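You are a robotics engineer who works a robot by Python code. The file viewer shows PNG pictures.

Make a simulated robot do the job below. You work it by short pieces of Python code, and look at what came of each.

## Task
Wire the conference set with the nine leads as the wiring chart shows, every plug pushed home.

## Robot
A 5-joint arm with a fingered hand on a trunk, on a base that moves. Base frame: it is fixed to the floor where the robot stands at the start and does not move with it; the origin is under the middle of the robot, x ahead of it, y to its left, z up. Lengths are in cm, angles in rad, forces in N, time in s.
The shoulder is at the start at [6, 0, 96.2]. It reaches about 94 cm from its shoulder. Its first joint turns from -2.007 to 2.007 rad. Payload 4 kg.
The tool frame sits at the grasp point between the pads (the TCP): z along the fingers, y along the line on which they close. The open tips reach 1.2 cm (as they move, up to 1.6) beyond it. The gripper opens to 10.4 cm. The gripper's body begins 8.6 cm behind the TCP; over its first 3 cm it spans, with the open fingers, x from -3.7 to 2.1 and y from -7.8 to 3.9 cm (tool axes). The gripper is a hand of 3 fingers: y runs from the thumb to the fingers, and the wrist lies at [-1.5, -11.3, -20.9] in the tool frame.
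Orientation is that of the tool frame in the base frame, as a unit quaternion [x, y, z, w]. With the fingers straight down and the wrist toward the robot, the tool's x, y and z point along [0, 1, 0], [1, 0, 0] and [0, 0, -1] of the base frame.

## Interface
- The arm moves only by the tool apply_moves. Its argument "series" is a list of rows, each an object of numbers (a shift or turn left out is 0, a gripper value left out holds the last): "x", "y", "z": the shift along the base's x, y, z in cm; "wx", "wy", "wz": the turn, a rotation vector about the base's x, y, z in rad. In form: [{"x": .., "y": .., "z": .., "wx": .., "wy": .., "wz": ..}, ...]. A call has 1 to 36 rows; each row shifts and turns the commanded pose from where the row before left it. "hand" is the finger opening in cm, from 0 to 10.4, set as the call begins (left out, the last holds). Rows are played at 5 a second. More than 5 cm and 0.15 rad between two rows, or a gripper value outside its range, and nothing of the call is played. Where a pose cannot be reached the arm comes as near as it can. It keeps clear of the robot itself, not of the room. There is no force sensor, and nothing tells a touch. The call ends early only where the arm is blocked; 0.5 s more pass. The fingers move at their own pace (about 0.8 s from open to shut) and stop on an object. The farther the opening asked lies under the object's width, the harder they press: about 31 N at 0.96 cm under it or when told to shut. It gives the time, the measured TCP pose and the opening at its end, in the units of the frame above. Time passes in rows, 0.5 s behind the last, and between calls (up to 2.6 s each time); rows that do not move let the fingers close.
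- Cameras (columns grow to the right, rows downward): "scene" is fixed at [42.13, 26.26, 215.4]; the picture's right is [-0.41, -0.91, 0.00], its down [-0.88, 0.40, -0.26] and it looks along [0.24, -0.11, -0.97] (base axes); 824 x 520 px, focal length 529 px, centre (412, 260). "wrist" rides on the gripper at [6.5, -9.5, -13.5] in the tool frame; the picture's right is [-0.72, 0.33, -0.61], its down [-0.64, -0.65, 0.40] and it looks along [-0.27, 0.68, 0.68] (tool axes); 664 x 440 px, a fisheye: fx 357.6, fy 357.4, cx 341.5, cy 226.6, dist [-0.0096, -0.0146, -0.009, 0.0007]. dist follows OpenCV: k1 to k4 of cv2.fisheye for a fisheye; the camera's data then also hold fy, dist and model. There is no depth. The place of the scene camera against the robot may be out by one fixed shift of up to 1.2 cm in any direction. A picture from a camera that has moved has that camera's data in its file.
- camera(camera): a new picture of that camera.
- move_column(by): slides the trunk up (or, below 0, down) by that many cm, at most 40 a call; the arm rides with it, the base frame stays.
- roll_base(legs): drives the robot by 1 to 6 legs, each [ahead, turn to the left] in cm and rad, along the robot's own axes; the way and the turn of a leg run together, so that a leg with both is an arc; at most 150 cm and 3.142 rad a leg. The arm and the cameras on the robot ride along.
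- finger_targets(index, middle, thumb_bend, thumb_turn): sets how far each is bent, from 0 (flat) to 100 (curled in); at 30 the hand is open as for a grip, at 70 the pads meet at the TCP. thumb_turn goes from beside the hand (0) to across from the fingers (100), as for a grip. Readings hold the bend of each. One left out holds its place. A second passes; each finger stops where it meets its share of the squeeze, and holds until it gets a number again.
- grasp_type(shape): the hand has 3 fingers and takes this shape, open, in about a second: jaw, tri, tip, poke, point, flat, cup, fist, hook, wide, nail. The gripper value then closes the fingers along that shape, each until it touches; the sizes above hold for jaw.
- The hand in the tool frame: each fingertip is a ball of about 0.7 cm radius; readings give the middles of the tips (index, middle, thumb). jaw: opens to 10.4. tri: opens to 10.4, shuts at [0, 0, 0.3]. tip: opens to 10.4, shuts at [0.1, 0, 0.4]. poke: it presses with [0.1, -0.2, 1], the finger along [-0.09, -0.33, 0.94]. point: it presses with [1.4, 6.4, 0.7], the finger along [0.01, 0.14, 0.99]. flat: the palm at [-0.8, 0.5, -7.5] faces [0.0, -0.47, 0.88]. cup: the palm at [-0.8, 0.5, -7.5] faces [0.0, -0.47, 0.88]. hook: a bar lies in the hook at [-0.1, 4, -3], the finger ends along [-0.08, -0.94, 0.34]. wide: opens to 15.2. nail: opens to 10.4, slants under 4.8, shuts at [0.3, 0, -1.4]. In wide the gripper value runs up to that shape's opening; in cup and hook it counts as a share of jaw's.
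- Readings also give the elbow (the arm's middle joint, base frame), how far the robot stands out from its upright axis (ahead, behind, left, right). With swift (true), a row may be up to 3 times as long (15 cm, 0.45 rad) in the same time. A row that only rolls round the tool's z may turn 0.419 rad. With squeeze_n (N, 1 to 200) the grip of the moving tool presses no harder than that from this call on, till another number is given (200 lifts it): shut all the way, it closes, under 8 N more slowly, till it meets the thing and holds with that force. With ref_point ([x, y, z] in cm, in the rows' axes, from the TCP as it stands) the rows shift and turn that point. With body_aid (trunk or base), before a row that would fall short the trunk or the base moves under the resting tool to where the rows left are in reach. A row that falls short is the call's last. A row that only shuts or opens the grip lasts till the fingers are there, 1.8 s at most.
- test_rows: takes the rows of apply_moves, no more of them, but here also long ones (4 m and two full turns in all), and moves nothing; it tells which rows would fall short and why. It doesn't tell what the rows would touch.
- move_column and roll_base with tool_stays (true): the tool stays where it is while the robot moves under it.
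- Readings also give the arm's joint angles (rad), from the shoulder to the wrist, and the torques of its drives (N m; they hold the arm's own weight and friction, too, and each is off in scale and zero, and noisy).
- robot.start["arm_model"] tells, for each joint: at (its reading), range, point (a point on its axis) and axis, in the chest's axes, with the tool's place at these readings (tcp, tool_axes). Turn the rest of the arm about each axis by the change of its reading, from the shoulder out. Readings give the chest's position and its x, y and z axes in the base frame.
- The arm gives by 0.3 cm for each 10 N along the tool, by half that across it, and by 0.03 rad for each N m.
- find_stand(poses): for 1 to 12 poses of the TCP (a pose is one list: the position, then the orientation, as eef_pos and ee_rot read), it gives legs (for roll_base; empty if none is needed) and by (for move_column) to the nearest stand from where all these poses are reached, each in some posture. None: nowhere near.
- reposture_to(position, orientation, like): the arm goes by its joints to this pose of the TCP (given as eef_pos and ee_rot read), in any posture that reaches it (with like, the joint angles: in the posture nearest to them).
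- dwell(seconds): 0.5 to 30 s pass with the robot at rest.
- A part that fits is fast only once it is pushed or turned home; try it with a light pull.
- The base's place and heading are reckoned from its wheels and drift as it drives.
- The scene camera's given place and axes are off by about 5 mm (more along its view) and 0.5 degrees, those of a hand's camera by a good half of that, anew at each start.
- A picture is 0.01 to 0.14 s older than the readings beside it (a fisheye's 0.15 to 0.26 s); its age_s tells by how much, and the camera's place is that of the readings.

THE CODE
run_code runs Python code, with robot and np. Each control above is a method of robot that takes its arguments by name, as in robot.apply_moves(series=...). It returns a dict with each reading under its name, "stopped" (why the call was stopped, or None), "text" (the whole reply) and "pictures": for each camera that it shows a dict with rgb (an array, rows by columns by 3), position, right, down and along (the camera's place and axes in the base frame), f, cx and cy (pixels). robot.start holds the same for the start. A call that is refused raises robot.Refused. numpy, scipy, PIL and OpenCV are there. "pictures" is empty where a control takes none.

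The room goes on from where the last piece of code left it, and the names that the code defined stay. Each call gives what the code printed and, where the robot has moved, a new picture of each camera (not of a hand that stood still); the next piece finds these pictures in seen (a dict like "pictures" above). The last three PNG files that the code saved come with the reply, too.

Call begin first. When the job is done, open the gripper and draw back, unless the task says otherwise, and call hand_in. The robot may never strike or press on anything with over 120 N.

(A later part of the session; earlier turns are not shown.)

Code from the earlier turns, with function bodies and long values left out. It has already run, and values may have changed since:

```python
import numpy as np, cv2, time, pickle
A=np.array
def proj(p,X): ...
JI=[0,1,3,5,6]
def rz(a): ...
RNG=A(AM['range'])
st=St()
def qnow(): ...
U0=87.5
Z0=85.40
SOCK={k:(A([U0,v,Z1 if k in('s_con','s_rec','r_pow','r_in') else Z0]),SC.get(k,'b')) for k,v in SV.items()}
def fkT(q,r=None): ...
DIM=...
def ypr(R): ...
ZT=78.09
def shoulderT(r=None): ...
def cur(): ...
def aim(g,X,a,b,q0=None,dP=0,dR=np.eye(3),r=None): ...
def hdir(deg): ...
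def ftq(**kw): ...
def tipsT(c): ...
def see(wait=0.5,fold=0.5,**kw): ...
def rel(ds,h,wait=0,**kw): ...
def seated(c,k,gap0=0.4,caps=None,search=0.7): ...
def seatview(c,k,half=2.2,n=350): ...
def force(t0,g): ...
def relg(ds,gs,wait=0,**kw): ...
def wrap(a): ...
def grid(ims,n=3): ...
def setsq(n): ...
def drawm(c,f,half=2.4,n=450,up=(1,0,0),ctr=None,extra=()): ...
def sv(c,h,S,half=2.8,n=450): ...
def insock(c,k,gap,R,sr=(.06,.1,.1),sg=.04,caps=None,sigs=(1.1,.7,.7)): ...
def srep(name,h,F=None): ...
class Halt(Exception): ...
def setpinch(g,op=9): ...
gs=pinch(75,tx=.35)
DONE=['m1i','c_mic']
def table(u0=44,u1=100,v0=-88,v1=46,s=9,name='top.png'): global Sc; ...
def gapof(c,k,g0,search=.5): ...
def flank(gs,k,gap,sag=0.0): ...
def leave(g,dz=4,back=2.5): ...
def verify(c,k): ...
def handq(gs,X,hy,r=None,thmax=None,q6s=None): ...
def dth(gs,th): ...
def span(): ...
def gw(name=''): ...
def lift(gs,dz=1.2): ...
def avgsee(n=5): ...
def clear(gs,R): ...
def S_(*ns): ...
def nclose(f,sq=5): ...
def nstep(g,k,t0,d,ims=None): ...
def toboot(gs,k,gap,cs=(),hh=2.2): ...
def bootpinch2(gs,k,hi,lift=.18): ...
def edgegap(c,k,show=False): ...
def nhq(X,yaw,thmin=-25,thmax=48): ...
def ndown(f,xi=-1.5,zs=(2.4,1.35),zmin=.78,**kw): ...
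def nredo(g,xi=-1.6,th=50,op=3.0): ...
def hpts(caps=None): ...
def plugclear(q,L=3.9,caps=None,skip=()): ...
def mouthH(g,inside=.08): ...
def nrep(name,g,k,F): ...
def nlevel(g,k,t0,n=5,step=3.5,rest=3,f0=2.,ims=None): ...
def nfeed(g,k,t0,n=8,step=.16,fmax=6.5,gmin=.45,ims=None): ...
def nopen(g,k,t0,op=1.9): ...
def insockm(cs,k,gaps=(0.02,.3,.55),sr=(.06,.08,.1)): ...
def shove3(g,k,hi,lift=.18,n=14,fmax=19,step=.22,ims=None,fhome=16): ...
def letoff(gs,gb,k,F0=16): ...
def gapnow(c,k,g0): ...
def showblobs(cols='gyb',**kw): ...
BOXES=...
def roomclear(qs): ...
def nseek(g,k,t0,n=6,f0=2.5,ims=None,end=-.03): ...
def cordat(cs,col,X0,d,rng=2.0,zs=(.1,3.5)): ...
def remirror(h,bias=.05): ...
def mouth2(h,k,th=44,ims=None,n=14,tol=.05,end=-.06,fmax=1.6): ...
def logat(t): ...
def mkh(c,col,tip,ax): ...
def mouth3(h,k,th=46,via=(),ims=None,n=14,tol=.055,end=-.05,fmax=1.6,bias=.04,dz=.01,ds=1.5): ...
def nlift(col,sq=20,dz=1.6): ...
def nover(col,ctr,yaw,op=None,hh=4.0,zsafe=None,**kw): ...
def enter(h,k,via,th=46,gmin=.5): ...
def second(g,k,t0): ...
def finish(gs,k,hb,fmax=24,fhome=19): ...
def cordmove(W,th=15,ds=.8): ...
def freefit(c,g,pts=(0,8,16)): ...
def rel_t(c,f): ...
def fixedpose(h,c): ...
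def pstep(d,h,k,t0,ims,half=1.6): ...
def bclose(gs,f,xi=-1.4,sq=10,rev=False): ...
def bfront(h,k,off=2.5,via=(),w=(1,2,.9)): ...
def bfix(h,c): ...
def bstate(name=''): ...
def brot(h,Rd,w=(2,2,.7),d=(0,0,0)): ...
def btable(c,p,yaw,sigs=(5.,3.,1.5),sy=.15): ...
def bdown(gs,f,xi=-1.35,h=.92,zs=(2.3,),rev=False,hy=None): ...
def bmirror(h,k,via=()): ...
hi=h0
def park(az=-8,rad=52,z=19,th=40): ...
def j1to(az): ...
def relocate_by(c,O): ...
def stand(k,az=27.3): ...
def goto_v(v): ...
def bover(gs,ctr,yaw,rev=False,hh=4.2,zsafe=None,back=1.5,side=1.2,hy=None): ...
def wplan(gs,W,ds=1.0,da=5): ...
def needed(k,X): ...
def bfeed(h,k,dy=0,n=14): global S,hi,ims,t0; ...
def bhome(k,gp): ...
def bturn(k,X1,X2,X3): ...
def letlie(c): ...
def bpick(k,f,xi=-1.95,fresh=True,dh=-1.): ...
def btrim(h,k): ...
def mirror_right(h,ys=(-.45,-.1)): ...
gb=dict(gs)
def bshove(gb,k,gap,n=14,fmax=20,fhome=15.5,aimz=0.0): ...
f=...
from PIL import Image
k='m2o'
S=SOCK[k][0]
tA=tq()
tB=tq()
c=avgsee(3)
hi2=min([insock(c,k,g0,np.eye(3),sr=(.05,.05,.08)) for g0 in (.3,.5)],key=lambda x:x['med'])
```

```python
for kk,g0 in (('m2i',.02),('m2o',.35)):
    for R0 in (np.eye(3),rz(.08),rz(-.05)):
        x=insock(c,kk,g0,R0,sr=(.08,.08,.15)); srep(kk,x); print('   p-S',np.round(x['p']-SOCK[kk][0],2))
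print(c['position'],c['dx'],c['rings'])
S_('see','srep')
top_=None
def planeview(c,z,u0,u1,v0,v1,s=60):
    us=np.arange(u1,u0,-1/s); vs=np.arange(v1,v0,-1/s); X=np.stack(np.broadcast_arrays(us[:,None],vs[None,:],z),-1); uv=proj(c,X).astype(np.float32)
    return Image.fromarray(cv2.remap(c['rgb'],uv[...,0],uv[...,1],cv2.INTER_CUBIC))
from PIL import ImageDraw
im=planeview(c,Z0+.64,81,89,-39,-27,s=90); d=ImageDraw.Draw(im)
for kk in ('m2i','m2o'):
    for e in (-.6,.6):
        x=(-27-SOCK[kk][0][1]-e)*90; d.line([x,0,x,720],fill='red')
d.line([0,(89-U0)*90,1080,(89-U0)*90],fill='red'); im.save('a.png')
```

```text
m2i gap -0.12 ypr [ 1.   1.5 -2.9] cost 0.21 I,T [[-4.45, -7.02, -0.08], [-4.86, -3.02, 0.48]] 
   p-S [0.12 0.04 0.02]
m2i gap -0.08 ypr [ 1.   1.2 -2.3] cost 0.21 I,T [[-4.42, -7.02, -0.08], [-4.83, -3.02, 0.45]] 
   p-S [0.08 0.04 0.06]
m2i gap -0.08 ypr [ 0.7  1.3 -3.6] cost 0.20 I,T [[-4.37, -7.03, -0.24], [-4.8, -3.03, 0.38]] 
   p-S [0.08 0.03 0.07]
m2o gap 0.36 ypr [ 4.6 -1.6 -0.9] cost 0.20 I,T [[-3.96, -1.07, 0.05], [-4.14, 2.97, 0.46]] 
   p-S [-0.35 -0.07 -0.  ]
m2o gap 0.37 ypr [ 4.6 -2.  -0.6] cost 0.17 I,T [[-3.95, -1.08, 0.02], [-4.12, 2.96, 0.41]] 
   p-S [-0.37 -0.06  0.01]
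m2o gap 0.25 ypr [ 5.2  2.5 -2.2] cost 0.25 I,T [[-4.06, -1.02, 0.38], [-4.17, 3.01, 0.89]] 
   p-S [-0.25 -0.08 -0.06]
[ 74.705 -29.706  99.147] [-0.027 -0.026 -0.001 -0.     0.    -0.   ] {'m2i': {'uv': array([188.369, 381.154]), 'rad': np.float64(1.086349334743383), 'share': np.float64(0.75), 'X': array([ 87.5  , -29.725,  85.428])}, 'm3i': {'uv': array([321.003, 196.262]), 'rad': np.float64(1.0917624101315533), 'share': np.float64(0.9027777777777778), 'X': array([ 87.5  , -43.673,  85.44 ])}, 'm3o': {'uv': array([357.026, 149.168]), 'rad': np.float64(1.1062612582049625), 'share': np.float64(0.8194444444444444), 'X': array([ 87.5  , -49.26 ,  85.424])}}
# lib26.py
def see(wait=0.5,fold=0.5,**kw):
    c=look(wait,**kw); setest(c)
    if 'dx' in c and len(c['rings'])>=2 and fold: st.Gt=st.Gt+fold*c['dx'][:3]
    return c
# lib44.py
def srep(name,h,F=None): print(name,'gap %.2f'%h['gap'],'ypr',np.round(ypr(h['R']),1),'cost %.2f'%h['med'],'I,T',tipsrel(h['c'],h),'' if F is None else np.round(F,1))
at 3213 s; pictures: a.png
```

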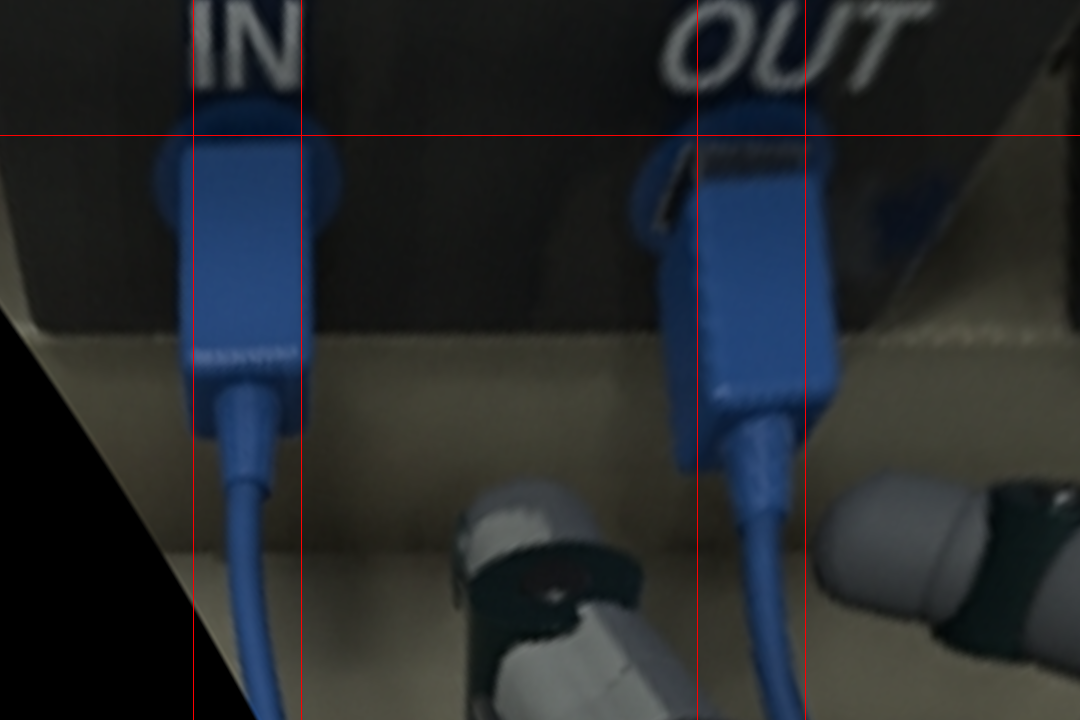

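```python
def idx(c): return tipsT(c)[0]-S
I=idx(c); relg([[0,-1.95-I[1],0],[.8,0,-I[2]*.5],[-2.55-I[0]-.8,0,-I[2]*.5]],gb); c=see(); print(np.round(idx(c),2))
relg([[0,.1,0]],gb); c=see(); t0=tq(); ims=[]
x=hi2
for j in range(6):
    relg([[0,.14,0]],gb); c=see(); F=force(t0,gb['g']); x=insock(c,k,x['gap'],x['R'],sr=(.04,.04,.08)); print('I',np.round(idx(c),2),'F',np.round(F,1),'gap %.2f'%x['gap'],'ypr',np.round(ypr(x['R']),1),'cost %.2f'%x['med'],np.round(x['p']-S,2)); ims.append(seatview(c,k,3,400))
    if F[1]>8 or ypr(x['R'])[0]<0.5: break
grid(ims,3).save('a.png')
```

```text
[-2.5  -1.95 -0.07]
I [-2.48 -1.83 -0.11] F [-0.2  0.1  0.1] gap 0.45 ypr [ 3.6 -3.8 -1.1] cost 0.20 [-0.45 -0.06  0.06]
I [-2.49 -1.58 -0.06] F [ 0.1 -0.  -0.1] gap 0.43 ypr [ 3.8 -3.5 -0.7] cost 0.17 [-0.43 -0.04  0.03]
I [-2.5  -1.44 -0.05] F [ 0.   0.1 -0.1] gap 0.45 ypr [ 3.9 -3.3 -0.9] cost 0.16 [-0.45 -0.05  0.06]
I [-2.63 -1.42 -0.12] F [ 0.1  0.5 -0. ] gap 0.45 ypr [ 3.2 -2.7 -0.4] cost 0.17 [-0.44 -0.03  0.01]
I [-2.61 -1.31 -0.13] F [ 0.9  0.6 -0.3] gap 0.42 ypr [ 1.9 -1.3 -0.5] cost 0.15 [-0.42 -0.01  0.01]
I [-2.61 -1.18 -0.06] F [0.6 1.  0. ] gap 0.42 ypr [-0.1 -1.1 -0.6] cost 0.15 [-0.42  0.02  0.01]
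at 3221 s; pictures: scene, wrist, a.png
```

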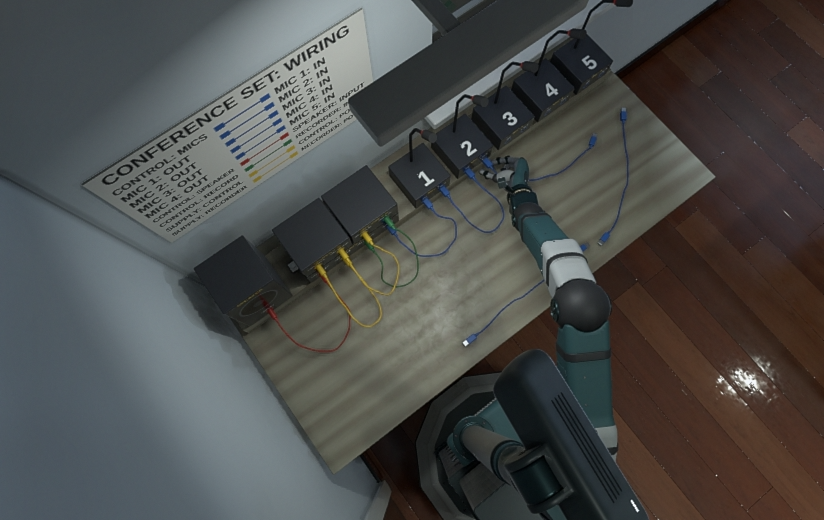

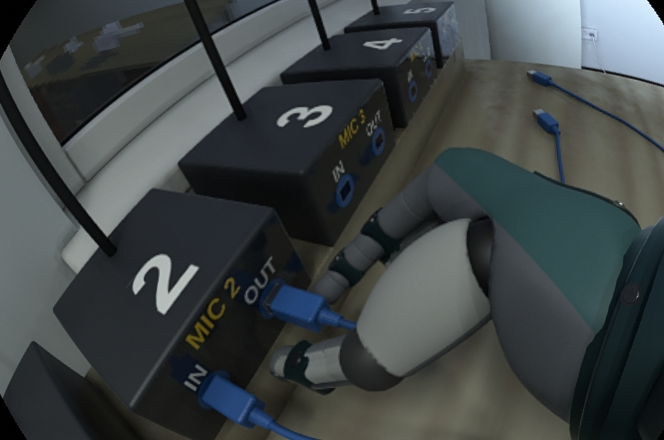

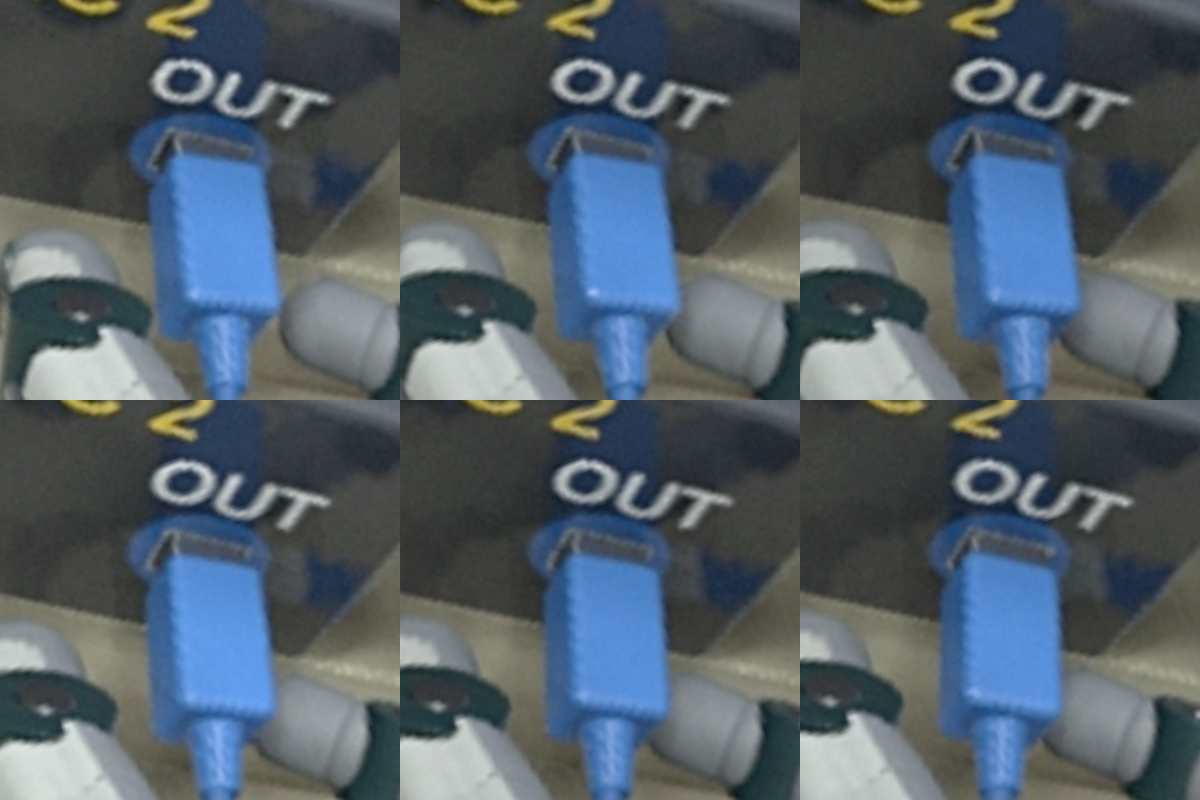

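```python
def yawrep(x,name=''):
    c=see(); x=insock(c,k,x['gap'],x['R'],sr=(.04,.04,.08)); T=tipsT(c)[[0,2]]-S
    print(name,'mid',np.round(T.mean(0),2),'span %.2f'%span(),'F',np.round(force(t0,gb['g']),1),'gap %.2f'%x['gap'],'ypr',np.round(ypr(x['R']),1),'cost %.2f'%x['med']); ims.append(seatview(c,k,3.5,400)); return c,x
ims=[]; I=idx(c); relg([[0,-.2,0]],gb); relg([[-.75,0,0],[-4.05-I[0]+.75,0,.1]],gb); c=see(); I=idx(c); print(np.round(I,2))
relg([[0,-.85-I[1],.17-I[2]]],gb); c=see(); t0=tq(); c,x=yawrep(x,'index set')
ftq(thumb_bend=gb['tb']+3); setsq(10); ftq(thumb_bend=70); c,x=yawrep(x,'closed')
grid(ims,3).save('a.png')
```

```text
[-4.03 -1.33  0.05]
index set mid [-4.19  1.25  0.38] span 4.18 F [-0.1  0.   0.1] gap 0.43 ypr [-0.5 -1.8 -1.9] cost 0.19
closed mid [-3.85 -0.26  0.04] span 1.54 F [ 0.5 -1.9  0.4] gap 0.51 ypr [ 4.2 -2.2 -1.5] cost 0.21
at 3228 s; pictures: scene, wrist, a.png
```

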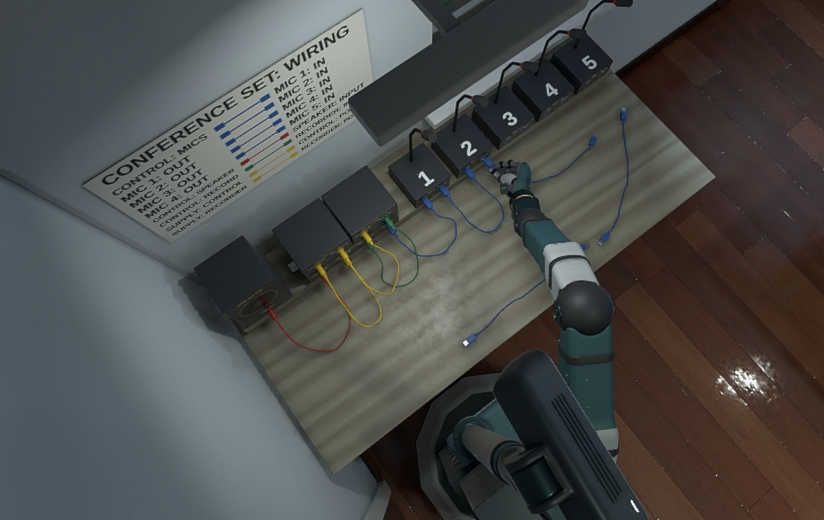

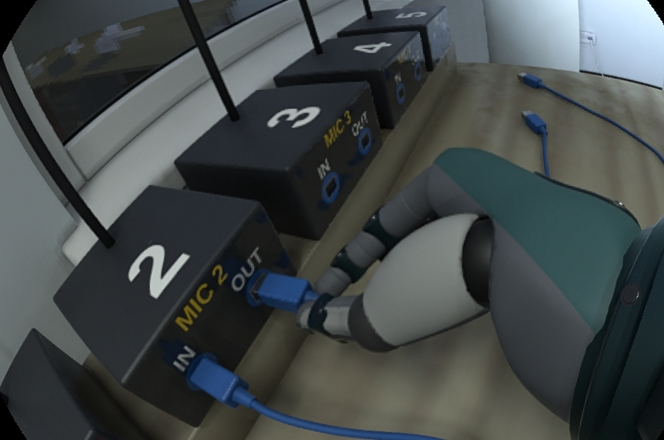

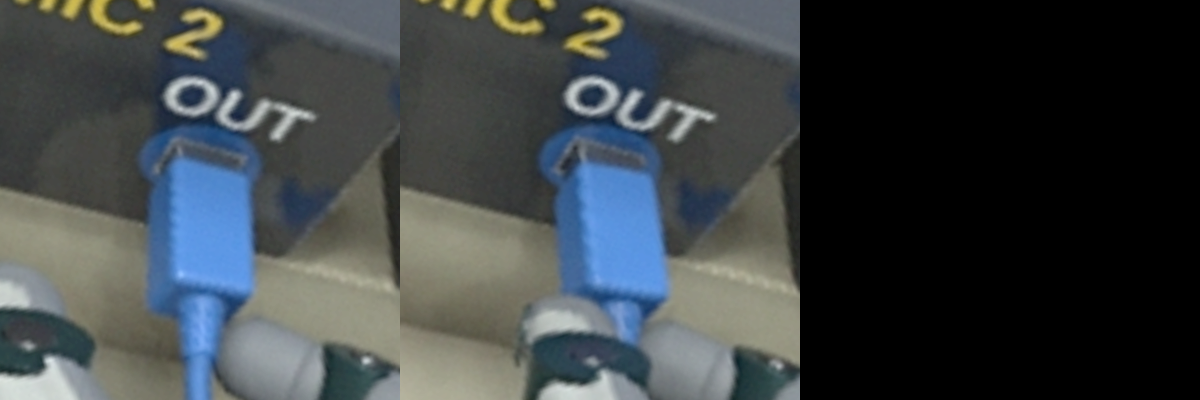

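```python
ims=[]
for j in range(5):
    relg([[-.03,.15,0]],gb); c,x=yawrep(x,'left')
    if ypr(x['R'])[0]<.3: break
grid(ims,3).save('a.png')
```

```text
left mid [-3.88 -0.26 -0.02] span 1.72 F [-0.4 -1.7 -0.5] gap 0.48 ypr [ 4.2 -1.9 -1.6] cost 0.21
left mid [-3.94 -0.23 -0.08] span 1.58 F [-0.4 -0.1  0.1] gap 0.49 ypr [ 3.7 -0.9 -0.9] cost 0.22
left mid [-4.01 -0.16  0.02] span 1.66 F [ 0.9 -0.   0.1] gap 0.49 ypr [ 2.7 -1.5 -1. ] cost 0.23
left mid [-4.02  0.05  0.07] span 1.76 F [-0.6  0.1 -0.4] gap 0.50 ypr [ 0.8 -1.4 -0.9] cost 0.16
left mid [-4.12  0.15  0.09] span 1.76 F [-0.2  0.4  0.5] gap 0.51 ypr [-1.1 -1.  -0.7] cost 0.24
at 3233 s; pictures: scene, wrist, a.png
```

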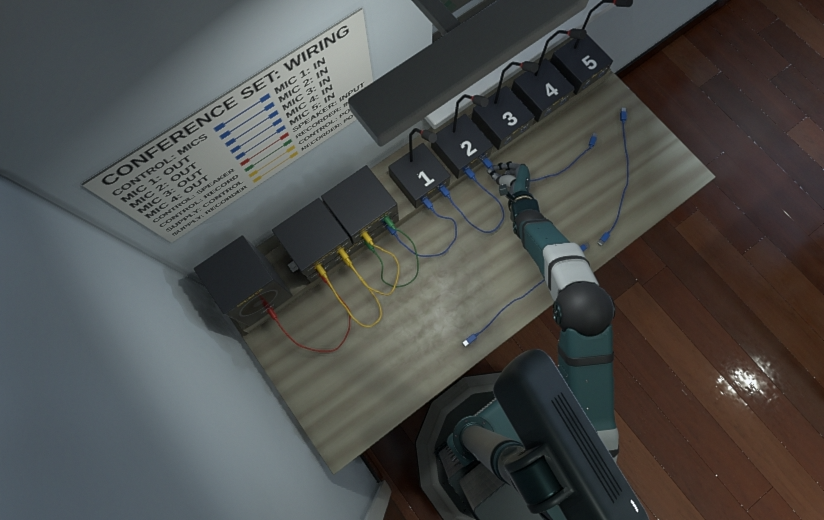

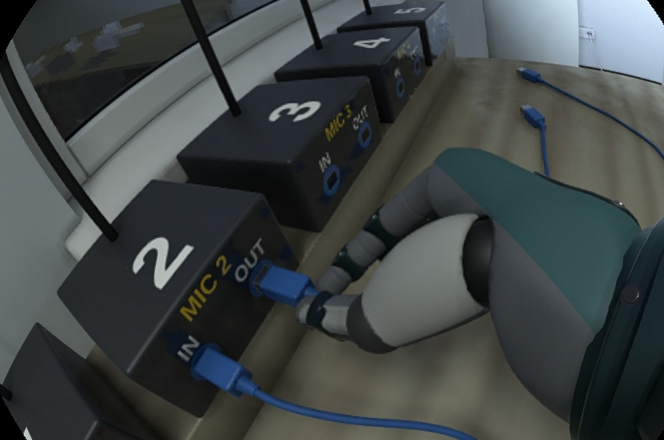

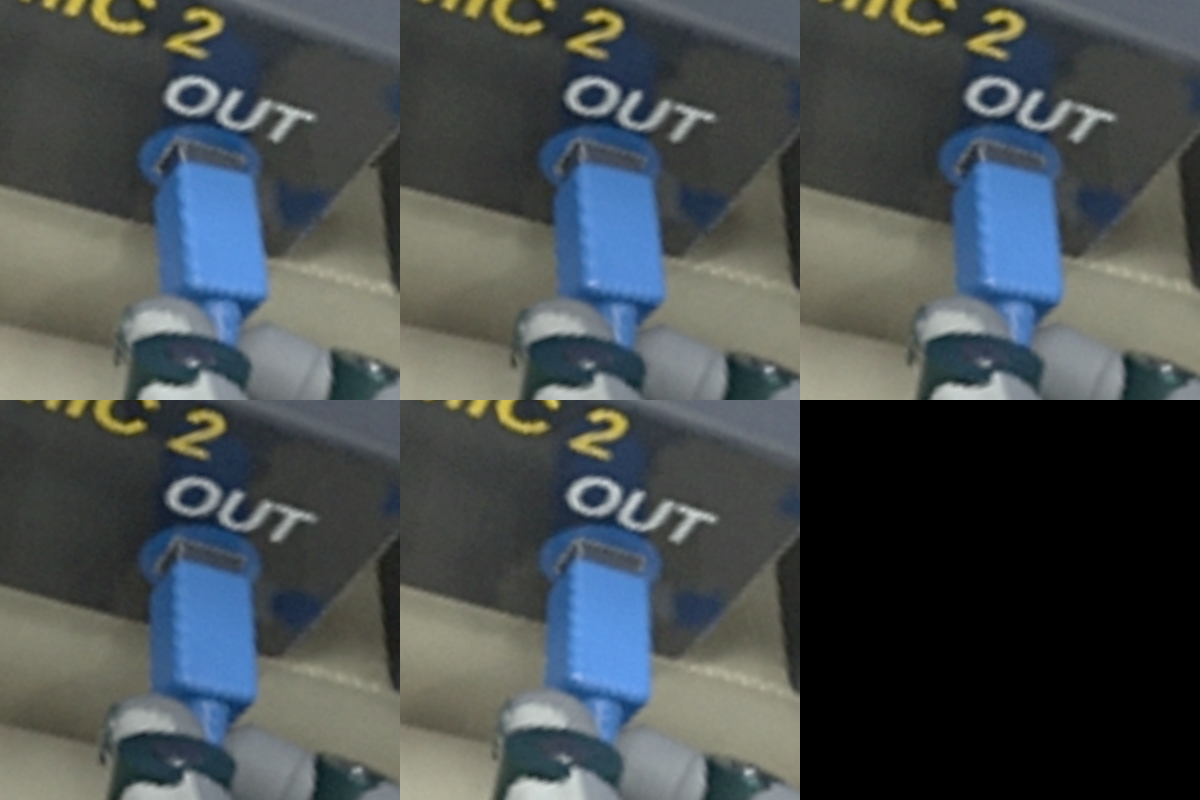

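```python
def ypush(x,n=12,fmax=21):
    F=np.zeros(3)
    for j in range(n):
        yw=ypr(x['R'])[0]; relg([[.22 if F[0]<12 else .15,np.clip((yw+.3)*.035,-.08,.1),np.clip(-F[2]*.03,-.04,.08)]],gb)
        c=see(); gp=gapof(c,k,x['gap']-.05,.45); x['gap']=gp-.03; c,x=yawrep(x,'push e%.2f'%gp); F=force(t0,gb['g'])
        if F[0]>fmax or (gp<.1 and F[0]>15) or (gp>.25 and F[0]>17): break
    return x,gp,F
ims=[]; x,gp,F=ypush(x); grid(ims[-6:],3).save('a.png')
```

```text
push e0.50 mid [-4.04  0.2   0.08] span 1.66 F [ 2.9  0.6 -0.2] gap 0.53 ypr [-1.2 -1.  -0.7] cost 0.21
push e0.50 mid [-3.95  0.09  0.07] span 1.63 F [ 8.3  1.4 -0.2] gap 0.50 ypr [-0.7 -0.5 -1. ] cost 0.19
push e0.29 mid [-3.78  0.06  0.12] span 1.51 F [9.4 1.9 0.1] gap 0.28 ypr [-0.1 -1.4 -1.2] cost 0.22
push e0.15 mid [-3.58  0.03  0.06] span 1.51 F [8.7 1.9 0.3] gap 0.07 ypr [ 0.4 -0.6  0.1] cost 0.24
push e0.09 mid [-3.5   0.05  0.01] span 1.51 F [11.1  2.2 -0.1] gap 0.03 ypr [ 0.  -0.2 -0.3] cost 0.24
push e0.06 mid [-3.47  0.15 -0.01] span 1.76 F [17.3  3.7 -0.1] gap -0.04 ypr [-0.1  0.2  0.1] cost 0.20
at 3242 s; pictures: scene, wrist, a.png
```

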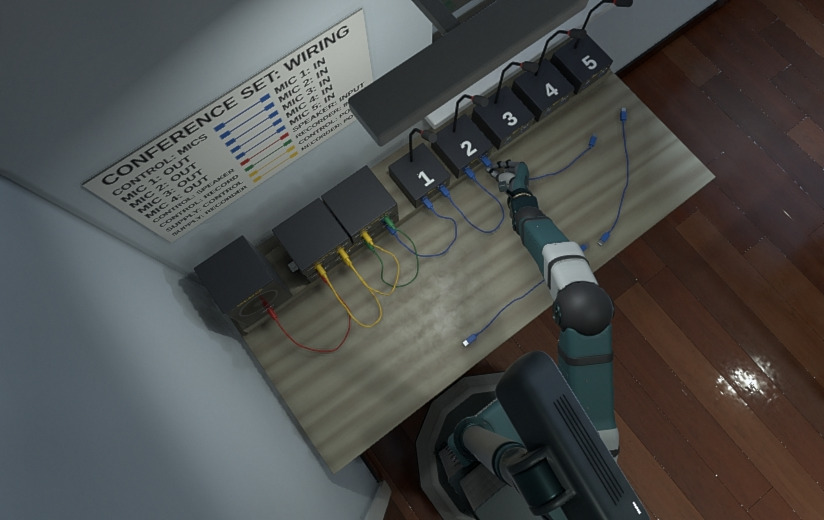

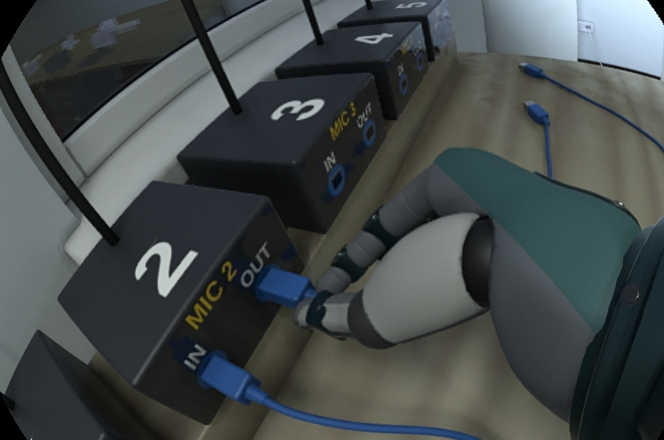

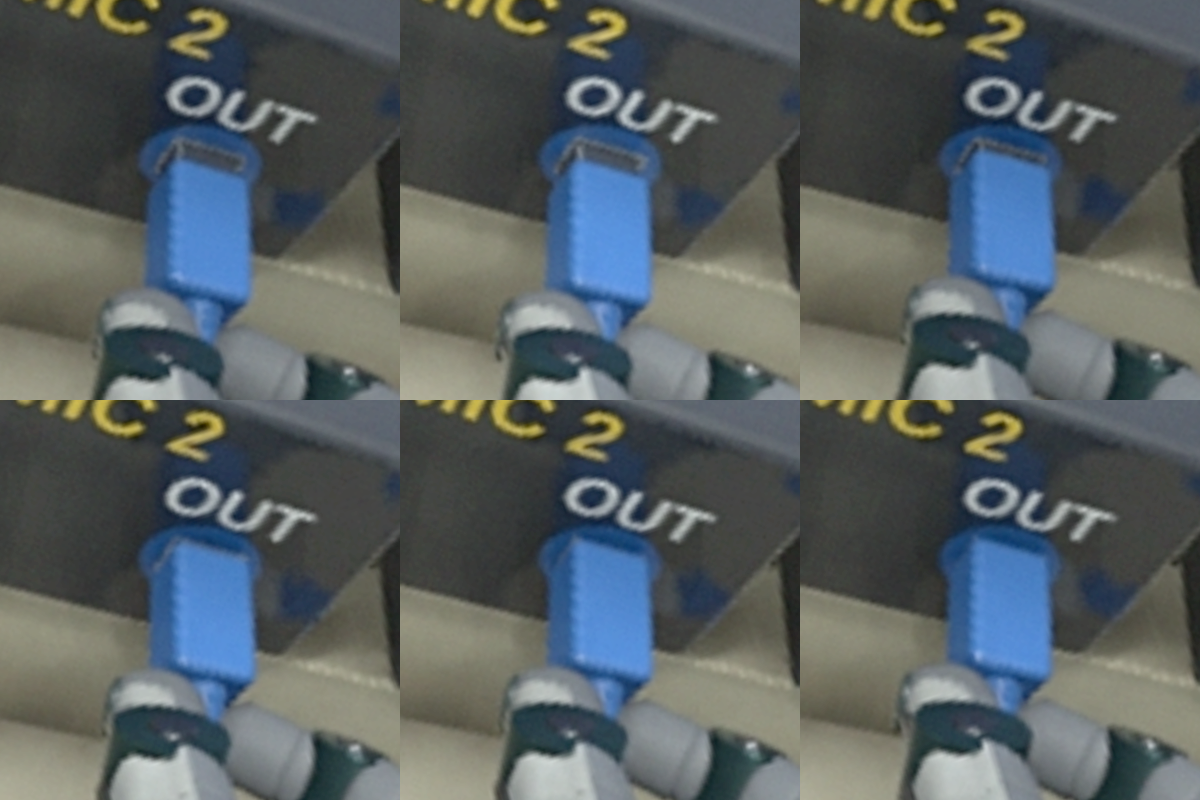

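```python
relg([[.08,0,0]],gb); relg([[-.25,0,0]],gb); c=leave(gb); c=avgsee(3); print(k,'edge',seated(c,k,.05,search=.3),'m2i',seated(c,'m2i',.05,search=.3)); hv=verify(c,k); DONE.append(k)
def bhome2(k,gp):
    global gb,t0,ims,x
    rel([[-.12,0,0]],hi); gb,gap=flank(gs,k,gp); c=see(); t0=tq(); ims=[]
    x=min([insock(c,k,g0,rz(y0),sr=(.04,.04,.08)) for g0 in (gap,gap+.1) for y0 in (0,.07)],key=lambda x:x['med']); srep('pinched',x)
    for j in range(6):
        yw=ypr(x['R'])[0]
        if -1.8<yw<.3: break
        relg([[-.02,np.clip((yw+.8)*.06,-.15,.2),0]],gb); c,x=yawrep(x,'side')
    t0=tq(); x,gap,F=ypush(x); grid(ims[-6:],3).save('push.png')
    if gap>.13: raise Halt('not home')
    if F[0]<18: relg([[.1,0,.02]],gb)
    relg([[-.25,0,0]],gb); c=leave(gb); c=avgsee(3); print(k,'edge',seated(c,k,.05,search=.3)); return verify(c,k)
park(az=-20); table(46,92,-88,-14,s=14); print(DONE)
```

```text
m2o edge (0.07275286553906092, np.float64(17.632882600166923)) m2i (0.028749362400438995, np.float64(19.141077758173225))
home? m2o gap -0.09 ypr [ 0.1  1.5 -1. ] cost 0.16 I,T [[-6.14, -0.94, 5.22], [-6.59, 3.81, 5.67]] 
rows 8 zmin 89.4 umax 79.7 vmax -11.8 14.7
['m1i', 'c_mic', 'spk', 'c_spk', 's_con', 'c_pow', 'c_rec', 's_rec', 'r_pow', 'r_in', 'm1o', 'm2i', 'm2o']
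at 3250 s; pictures: scene, wrist, home.png, top.png
```

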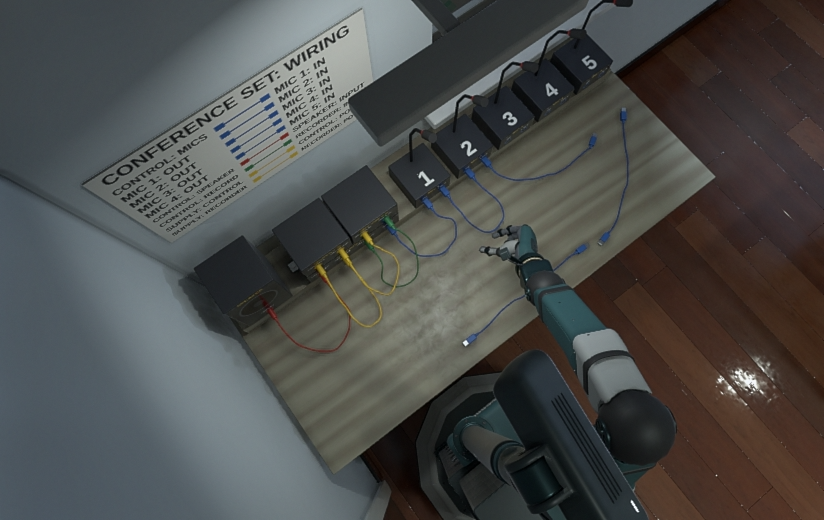

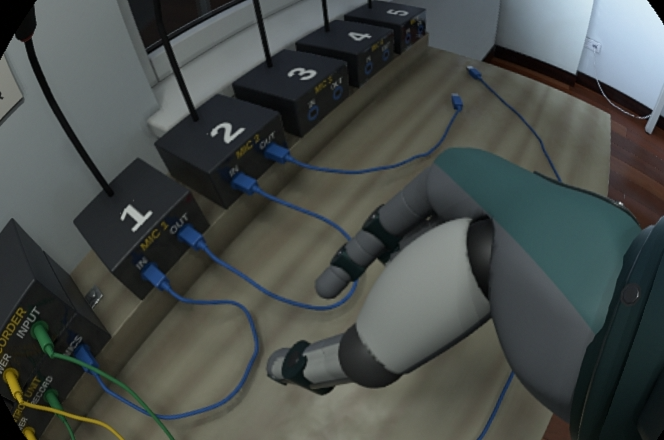

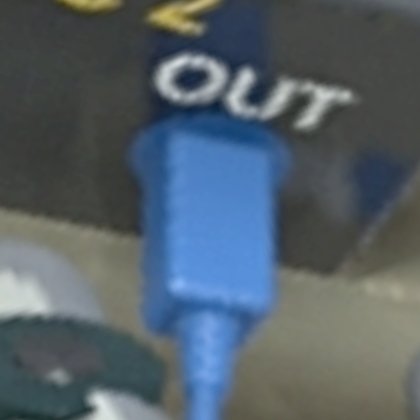

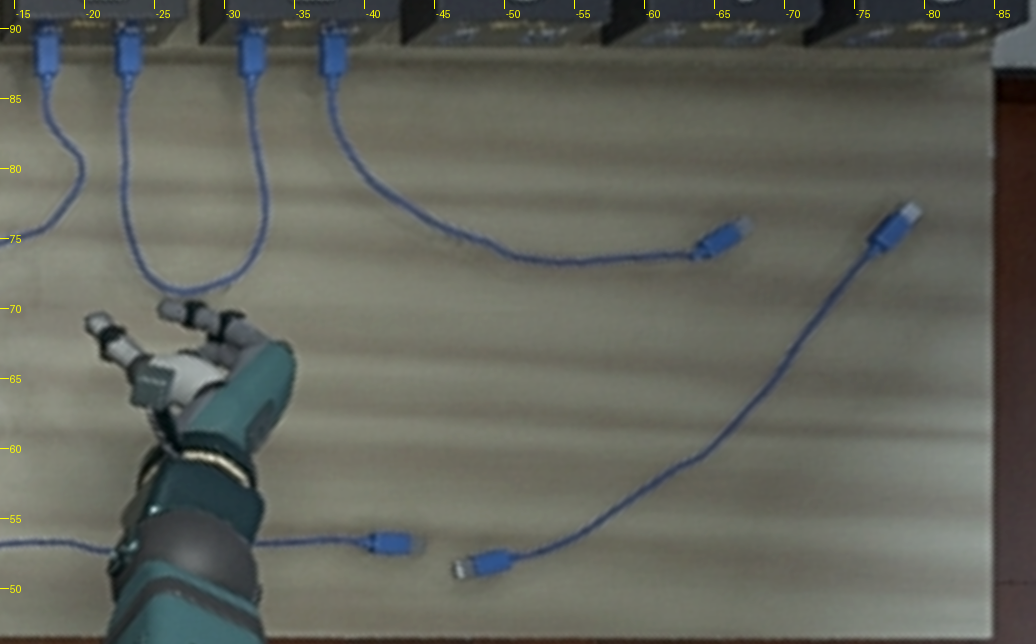

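```python
k='m3i'; c=goto_v(-40); setpinch(gs,9); f=bover(gs,[74.8,-65.3],-58,zsafe=ZT+8); drawm(f['c'],f).save('fit.png')
```

```text
relocate 6 rings: shift [-0.058  0.706] turn deg 0.03 dz -0.00 rms 0.04
relocate 6 rings: shift [-0.002 -0.062] turn deg 0.00 dz -0.01 rms 0.03
base [ 17.8 -34.1] -89.9 J1 [ 17.6 -40.1 106.1]
over: q [-1.107  1.499  0.215  1.97   1.923] lean -28.1 mismatch 12.0
Traceback (most recent call last):
  File "code495", line 1, in <module>
    k='m3i'; c=goto_v(-40); setpinch(gs,9); f=bover(gs,[74.8,-65.3],-58,zsafe=ZT+8); drawm(f['c'],f).save('fit.png')
                                              ~~~~~^^^^^^^^^^^^^^^^^^^^^^^^^^^^^^^^
  File "code461", line 13, in bover
    if e>0.05: raise Halt('no pick pose')
               ^^^^^^^^^^^^^^^^^^^^^^^^^^
Halt: no pick pose
at 3255 s; pictures: scene, wrist
```

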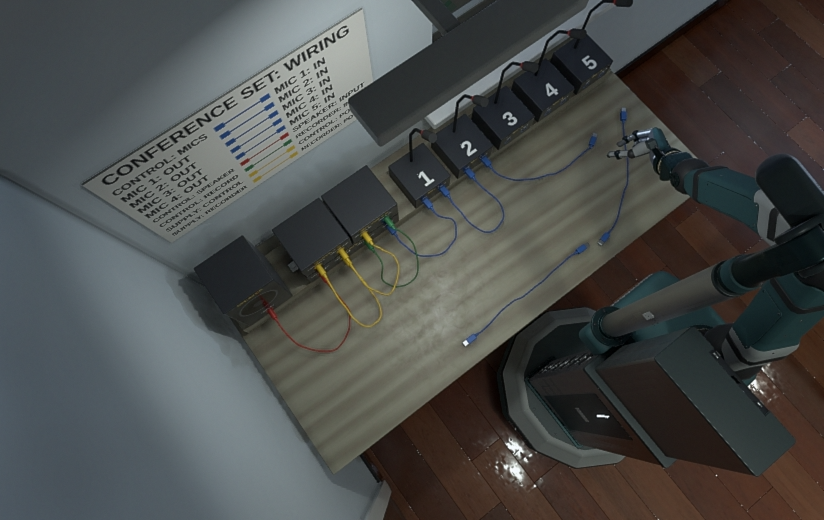

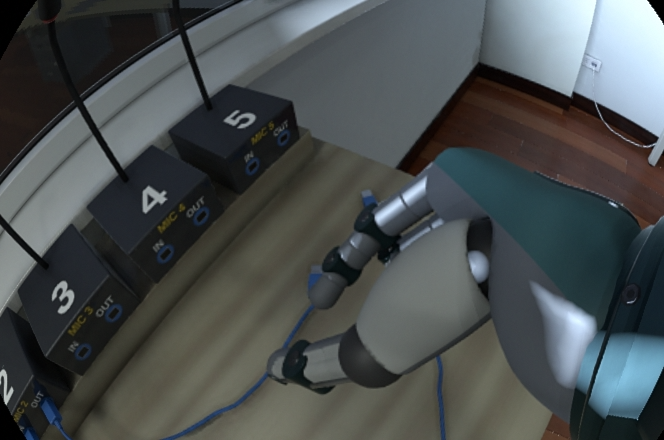

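```python
S_('handq')
s=shoulderT()
for dv in (-8,-4,-2,0,4,8,12,16,20):
    out=[]
    for z in (4.2,.95):
        q1,e,th,y2=handq(gs,A([74.8,-65.3-dv,ZT+z]),-58); out.append('e %.2f lean %.0f mis %.0f q %s'%(e,th,wrap(y2+58),np.round(q1[JI],2)))
    print('J1 v %.0f'%(s[1]+dv),out)
```

```text
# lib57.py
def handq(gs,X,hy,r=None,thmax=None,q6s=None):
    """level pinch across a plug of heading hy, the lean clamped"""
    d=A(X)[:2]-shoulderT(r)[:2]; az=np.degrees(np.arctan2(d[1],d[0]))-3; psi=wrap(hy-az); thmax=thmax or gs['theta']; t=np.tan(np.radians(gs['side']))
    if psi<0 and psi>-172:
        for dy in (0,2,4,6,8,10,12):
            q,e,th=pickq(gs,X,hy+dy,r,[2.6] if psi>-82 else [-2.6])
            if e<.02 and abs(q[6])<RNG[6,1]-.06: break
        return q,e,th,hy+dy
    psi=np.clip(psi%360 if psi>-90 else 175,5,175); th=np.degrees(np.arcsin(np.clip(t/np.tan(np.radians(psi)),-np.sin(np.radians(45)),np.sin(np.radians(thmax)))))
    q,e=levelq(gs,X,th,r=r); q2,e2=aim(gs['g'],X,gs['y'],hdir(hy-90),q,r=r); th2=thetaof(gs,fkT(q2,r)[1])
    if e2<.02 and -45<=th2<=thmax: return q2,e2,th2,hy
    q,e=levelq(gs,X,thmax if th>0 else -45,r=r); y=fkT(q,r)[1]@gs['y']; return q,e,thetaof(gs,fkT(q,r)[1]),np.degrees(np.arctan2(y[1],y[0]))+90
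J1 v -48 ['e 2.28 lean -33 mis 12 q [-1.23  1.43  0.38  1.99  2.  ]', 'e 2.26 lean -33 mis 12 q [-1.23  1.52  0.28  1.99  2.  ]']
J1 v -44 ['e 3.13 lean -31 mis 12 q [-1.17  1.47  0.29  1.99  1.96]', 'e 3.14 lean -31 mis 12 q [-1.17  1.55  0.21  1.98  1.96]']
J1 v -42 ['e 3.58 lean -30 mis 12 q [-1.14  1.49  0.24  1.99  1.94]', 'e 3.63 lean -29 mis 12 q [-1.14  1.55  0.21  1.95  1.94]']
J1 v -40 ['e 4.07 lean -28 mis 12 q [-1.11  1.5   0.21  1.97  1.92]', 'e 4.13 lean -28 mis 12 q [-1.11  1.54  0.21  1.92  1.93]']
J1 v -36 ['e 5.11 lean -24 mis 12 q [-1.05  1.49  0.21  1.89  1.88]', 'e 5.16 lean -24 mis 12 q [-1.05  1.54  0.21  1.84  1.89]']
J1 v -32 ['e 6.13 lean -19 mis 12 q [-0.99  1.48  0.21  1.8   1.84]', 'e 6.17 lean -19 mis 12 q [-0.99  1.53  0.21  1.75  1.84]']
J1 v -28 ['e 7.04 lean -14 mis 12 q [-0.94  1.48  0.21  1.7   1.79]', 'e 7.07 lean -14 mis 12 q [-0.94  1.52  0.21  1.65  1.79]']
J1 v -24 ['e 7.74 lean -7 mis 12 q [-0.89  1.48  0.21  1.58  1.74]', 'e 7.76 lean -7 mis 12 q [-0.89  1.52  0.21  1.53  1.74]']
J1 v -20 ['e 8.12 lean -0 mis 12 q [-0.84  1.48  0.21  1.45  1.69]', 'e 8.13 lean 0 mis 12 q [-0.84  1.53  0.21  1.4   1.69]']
at 3255 s; pictures: none, as the robot has not moved
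```

```python
for j1 in (-44,-50,-56,-60,-64,-68):
    dv=j1-s[1]; out=[]
    for hy in (-58,-66,-74,-82):
        q1,e,th,y2=handq(gs,A([74.8,-65.3-dv,ZT+.95]),hy); out.append('hy %d: e %.2f lean %.0f ->%.0f q5 %.2f q3 %.2f'%(hy,e,th,y2,q1[5],q1[3]))
    print(j1,out)
print(RNG)
```

```text
-44 ['hy -58: e 3.15 lean -31 ->-46 q5 1.98 q3 0.21', 'hy -66: e 1.95 lean -30 ->-54 q5 1.99 q3 0.21', 'hy -74: e 0.00 lean -20 ->-74 q5 1.74 q3 0.60', 'hy -82: e 0.00 lean -14 ->-82 q5 1.60 q3 0.78']
-50 ['hy -58: e 1.86 lean -34 ->-46 q5 1.99 q3 0.32', 'hy -66: e 0.00 lean -23 ->-66 q5 1.69 q3 0.75', 'hy -74: e 0.00 lean -16 ->-74 q5 1.55 q3 0.91', 'hy -82: e 0.00 lean -11 ->-82 q5 1.47 q3 0.99']
-56 ['hy -58: e 0.00 lean -25 ->-58 q5 1.68 q3 0.81', 'hy -66: e 0.00 lean -18 ->-66 q5 1.53 q3 0.98', 'hy -74: e 0.00 lean -12 ->-74 q5 1.45 q3 1.07', 'hy -82: e 0.00 lean -8 ->-82 q5 1.40 q3 1.11']
-60 ['hy -58: e 0.00 lean -21 ->-58 q5 1.58 q3 0.95', 'hy -66: e 0.00 lean -15 ->-66 q5 1.47 q3 1.06', 'hy -74: e 0.00 lean -10 ->-74 q5 1.40 q3 1.13', 'hy -82: e 0.00 lean -7 ->-80 q5 1.37 q3 1.15']
-64 ['hy -58: e 0.00 lean -18 ->-58 q5 1.51 q3 1.03', 'hy -66: e 0.00 lean -12 ->-66 q5 1.42 q3 1.12', 'hy -74: e 0.00 lean -8 ->-74 q5 1.37 q3 1.16', 'hy -82: e 0.00 lean -7 ->-76 q5 1.36 q3 1.16']
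-68 ['hy -58: e 0.00 lean -15 ->-58 q5 1.46 q3 1.08', 'hy -66: e 0.00 lean -10 ->-66 q5 1.39 q3 1.14', 'hy -74: e 0.00 lean -7 ->-72 q5 1.37 q3 1.16', 'hy -82: e 0.00 lean -7 ->-72 q5 1.37 q3 1.16']
[[-1.955  1.955]
 [-0.314  2.705]
 [ 0.     0.   ]
 [ 0.035  2.566]
 [ 0.     0.   ]
 [-2.007  2.007]
 [-3.002  3.002]]
at 3255 s; pictures: none, as the robot has not moved
```

```python
for j1 in (-44,-50,-55):
    dv=j1-s[1]
    for (u,v,hd,ln) in ((80.8,-44.2,-3,3),(80.8,-44.2,-3,15),(80.8,-44.2,3,25),(78,-46,0,20),(78,-46,0,-10)):
        q0=handq(gs,A([u,v-dv,ZT+1.4]),40)[0]; qn,e=aim(gs['g'],A([u,v-dv,ZT+1.45]),dth(gs,ln),hdir(hd),q0)
        print(j1,(u,v,hd,ln),'e %.2f tilt %.0f clear %.2f'%(e,np.degrees(np.arcsin((fkT(qn)[1]@gs['y'])[2])),clear(gs,fkT(qn)[1])),np.round(qn[JI],2))
```

```text
-44 (80.8, -44.2, -3, 3) e 0.00 tilt -24 clear 1.65 [-1.49  0.98  1.29  0.82  1.61]
-44 (80.8, -44.2, -3, 15) e 0.00 tilt -24 clear 1.67 [-1.5   0.89  1.52  0.5   1.7 ]
-44 (80.8, -44.2, 3, 25) e 0.00 tilt -23 clear 1.69 [-1.49  0.85  1.66  0.24  1.66]
-44 (78, -46, 0, 20) e 0.00 tilt -23 clear 1.62 [-1.46  0.81  1.71  0.31  1.64]
-44 (78, -46, 0, -10) e 0.00 tilt -25 clear 1.73 [-1.45  1.06  1.12  1.12  1.42]
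-50 (80.8, -44.2, -3, 3) e 0.00 tilt -24 clear 1.66 [-1.59  0.97  1.3   0.82  1.7 ]
-50 (80.8, -44.2, -3, 15) e 0.00 tilt -26 clear 1.74 [-1.6   0.88  1.53  0.49  1.8 ]
-50 (80.8, -44.2, 3, 25) e 0.00 tilt -25 clear 1.88 [-1.59  0.85  1.66  0.23  1.77]
-50 (78, -46, 0, 20) e 0.00 tilt -25 clear 1.72 [-1.56  0.81  1.72  0.3   1.75]
-50 (78, -46, 0, -10) e 0.00 tilt -24 clear 1.69 [-1.56  1.05  1.15  1.1   1.52]
-55 (80.8, -44.2, -3, 3) e 0.00 tilt -24 clear 1.67 [-1.67  0.98  1.29  0.82  1.79]
-55 (80.8, -44.2, -3, 15) e 0.00 tilt -27 clear 1.79 [-1.68  0.89  1.52  0.49  1.88]
-55 (80.8, -44.2, 3, 25) e 0.00 tilt -27 clear 2.04 [-1.68  0.86  1.65  0.24  1.86]
-55 (78, -46, 0, 20) e 0.00 tilt -27 clear 1.84 [-1.65  0.81  1.71  0.3   1.84]
-55 (78, -46, 0, -10) e 0.00 tilt -24 clear 1.65 [-1.64  1.05  1.14  1.11  1.61]
at 3255 s; pictures: none, as the robot has not moved
```

```python
park(az=-5); c=goto_v(-55); setpinch(gs,9); f=bover(gs,[74.8,-65.3],-58,zsafe=ZT+8,hy=-64); drawm(f['c'],f).save('fit.png')
```

```text
rows 5 zmin 94.4 umax 72.0 vmax -40.4 18.9
relocate 6 rings: shift [-0.008  0.328] turn deg -0.07 dz 0.10 rms 0.03
relocate 6 rings: shift [ 0.007 -0.074] turn deg 0.05 dz 0.09 rms 0.03
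base [ 17.4 -48.8] -91.2 J1 [ 17.4 -55.  106. ]
over: q [-1.386  1.134  0.908  1.639  2.449] lean -20.1 mismatch 0.0
 front [ 75.656 -66.756  78.693] ypr [-57.2   0.4  -0.1] n 2501 cost 0.52 sd [0.004 0.004 0.002] [0.2 0.2 0.1]
at 3267 s; pictures: scene, wrist, fit.png
```

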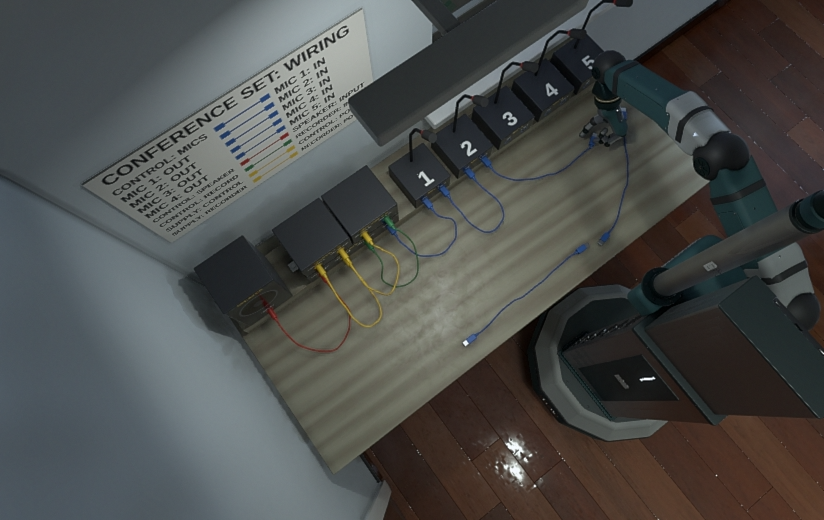

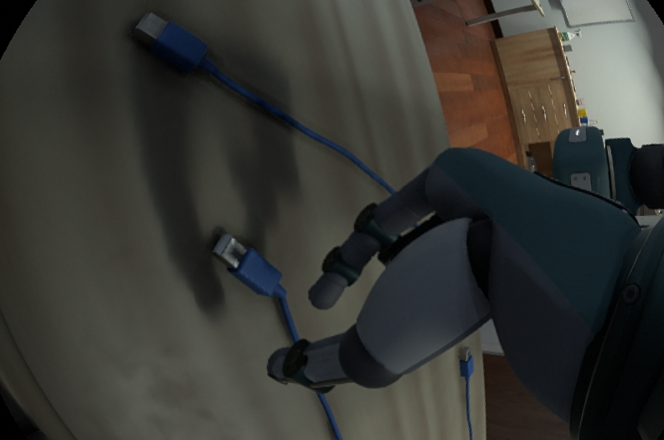

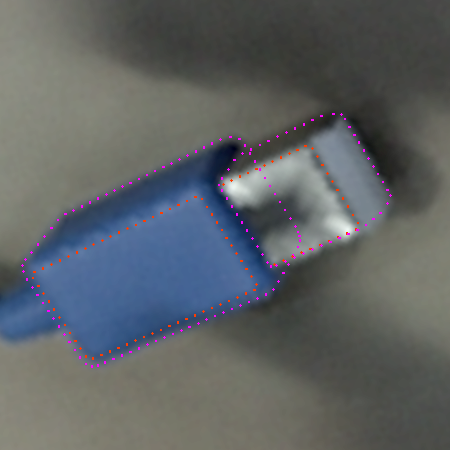

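```python
print(BOXES); print('room',roomclear([qnow()])); P,R=cur(); print('wrist',np.round(P+R@A([-1.5,-11.3,-20.9]),1),'cam',np.round(f['c']['position'],1))
f=bdown(gs,f,xi=-1.4,h=.93,hy=-61); h=bclose(gs,f,xi=-1.4); lift(gs,.6); c=see(); gw('lifted'); print('room',roomclear([qnow()]))
qs=wplan(gs,[(72.5,-63,3,-64,-15),(70,-60,3.5,-45,-5),(70,-55,3.5,-20,0),(72,-48,3.5,-5,3),(77,-45,3,-3,5),(80.5,-44.3,2.4,-5,6)])
```

```text
[((87.4, -8.6, 78), (102, 21.5, 95.7)), ((87.4, 25, 78), (102, 40, 102.6)), ((87.4, -84, 78), (100, -11.5, 89.6)), ((86.3, -86, 78), (102, 42, 83.0)), ((87.5, -84, 110), (100, -11.5, 116)), ((94, -84, 78), (100, -11.5, 116))]
room 3.7
wrist [ 82.  -66.4 104.2] cam [ 84.  -71.   94.2]
down: yaw -57.6 mismatch -3.4 lean -23.2 I,T [[-1.43, -1.48, 0.31], [-1.07, 2.34, 0.44]] F [-0.2 -0.1  0.2] cost 0.28
closed width 1.02 bend [74.0, 100.0, 61.0, 100.0] [ 0.39  0.01 -0.2 ] [ 0.03 -2.39  0.4 ] span 2.50
  held: tip [ 2.714 -1.932 -0.631] axis [ 0.849 -0.336 -0.407] theta -34.6 side 21.9 ypr [-49.    6.2   3.4] cost 0.28 I,M,T [[-1.5, -1.12, 0.5], [-0.06, -1.42, 6.18], [-1.24, 1.36, 0.37]]
lifted width 1.01 bend [74.0, 100.0, 61.0, 100.0] [ 0.38 -0.01 -0.14] [ 0.03 -2.39  0.4 ] span 2.47
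lifted width 1.01 bend [74.0, 100.0, 61.0, 100.0] [ 0.38 -0.01 -0.14] [ 0.03 -2.39  0.4 ] span 2.47
room 1.7
[[75.0, -65.6, 1.5, -60.9, -23.5], 'z 3.00 tilt -5', 'z 3.50 tilt -21', 'z 3.50 tilt -24', 'z 3.50 tilt -24', 'z 3.00 tilt -25', 'z 2.40 tilt -25'] rows 32 zmin 77.6 umax 87.3 vmax -40.6 room 2.9 ((8.33, 'm2o'), 'panel 6.21')
at 3275 s; pictures: scene, wrist
```

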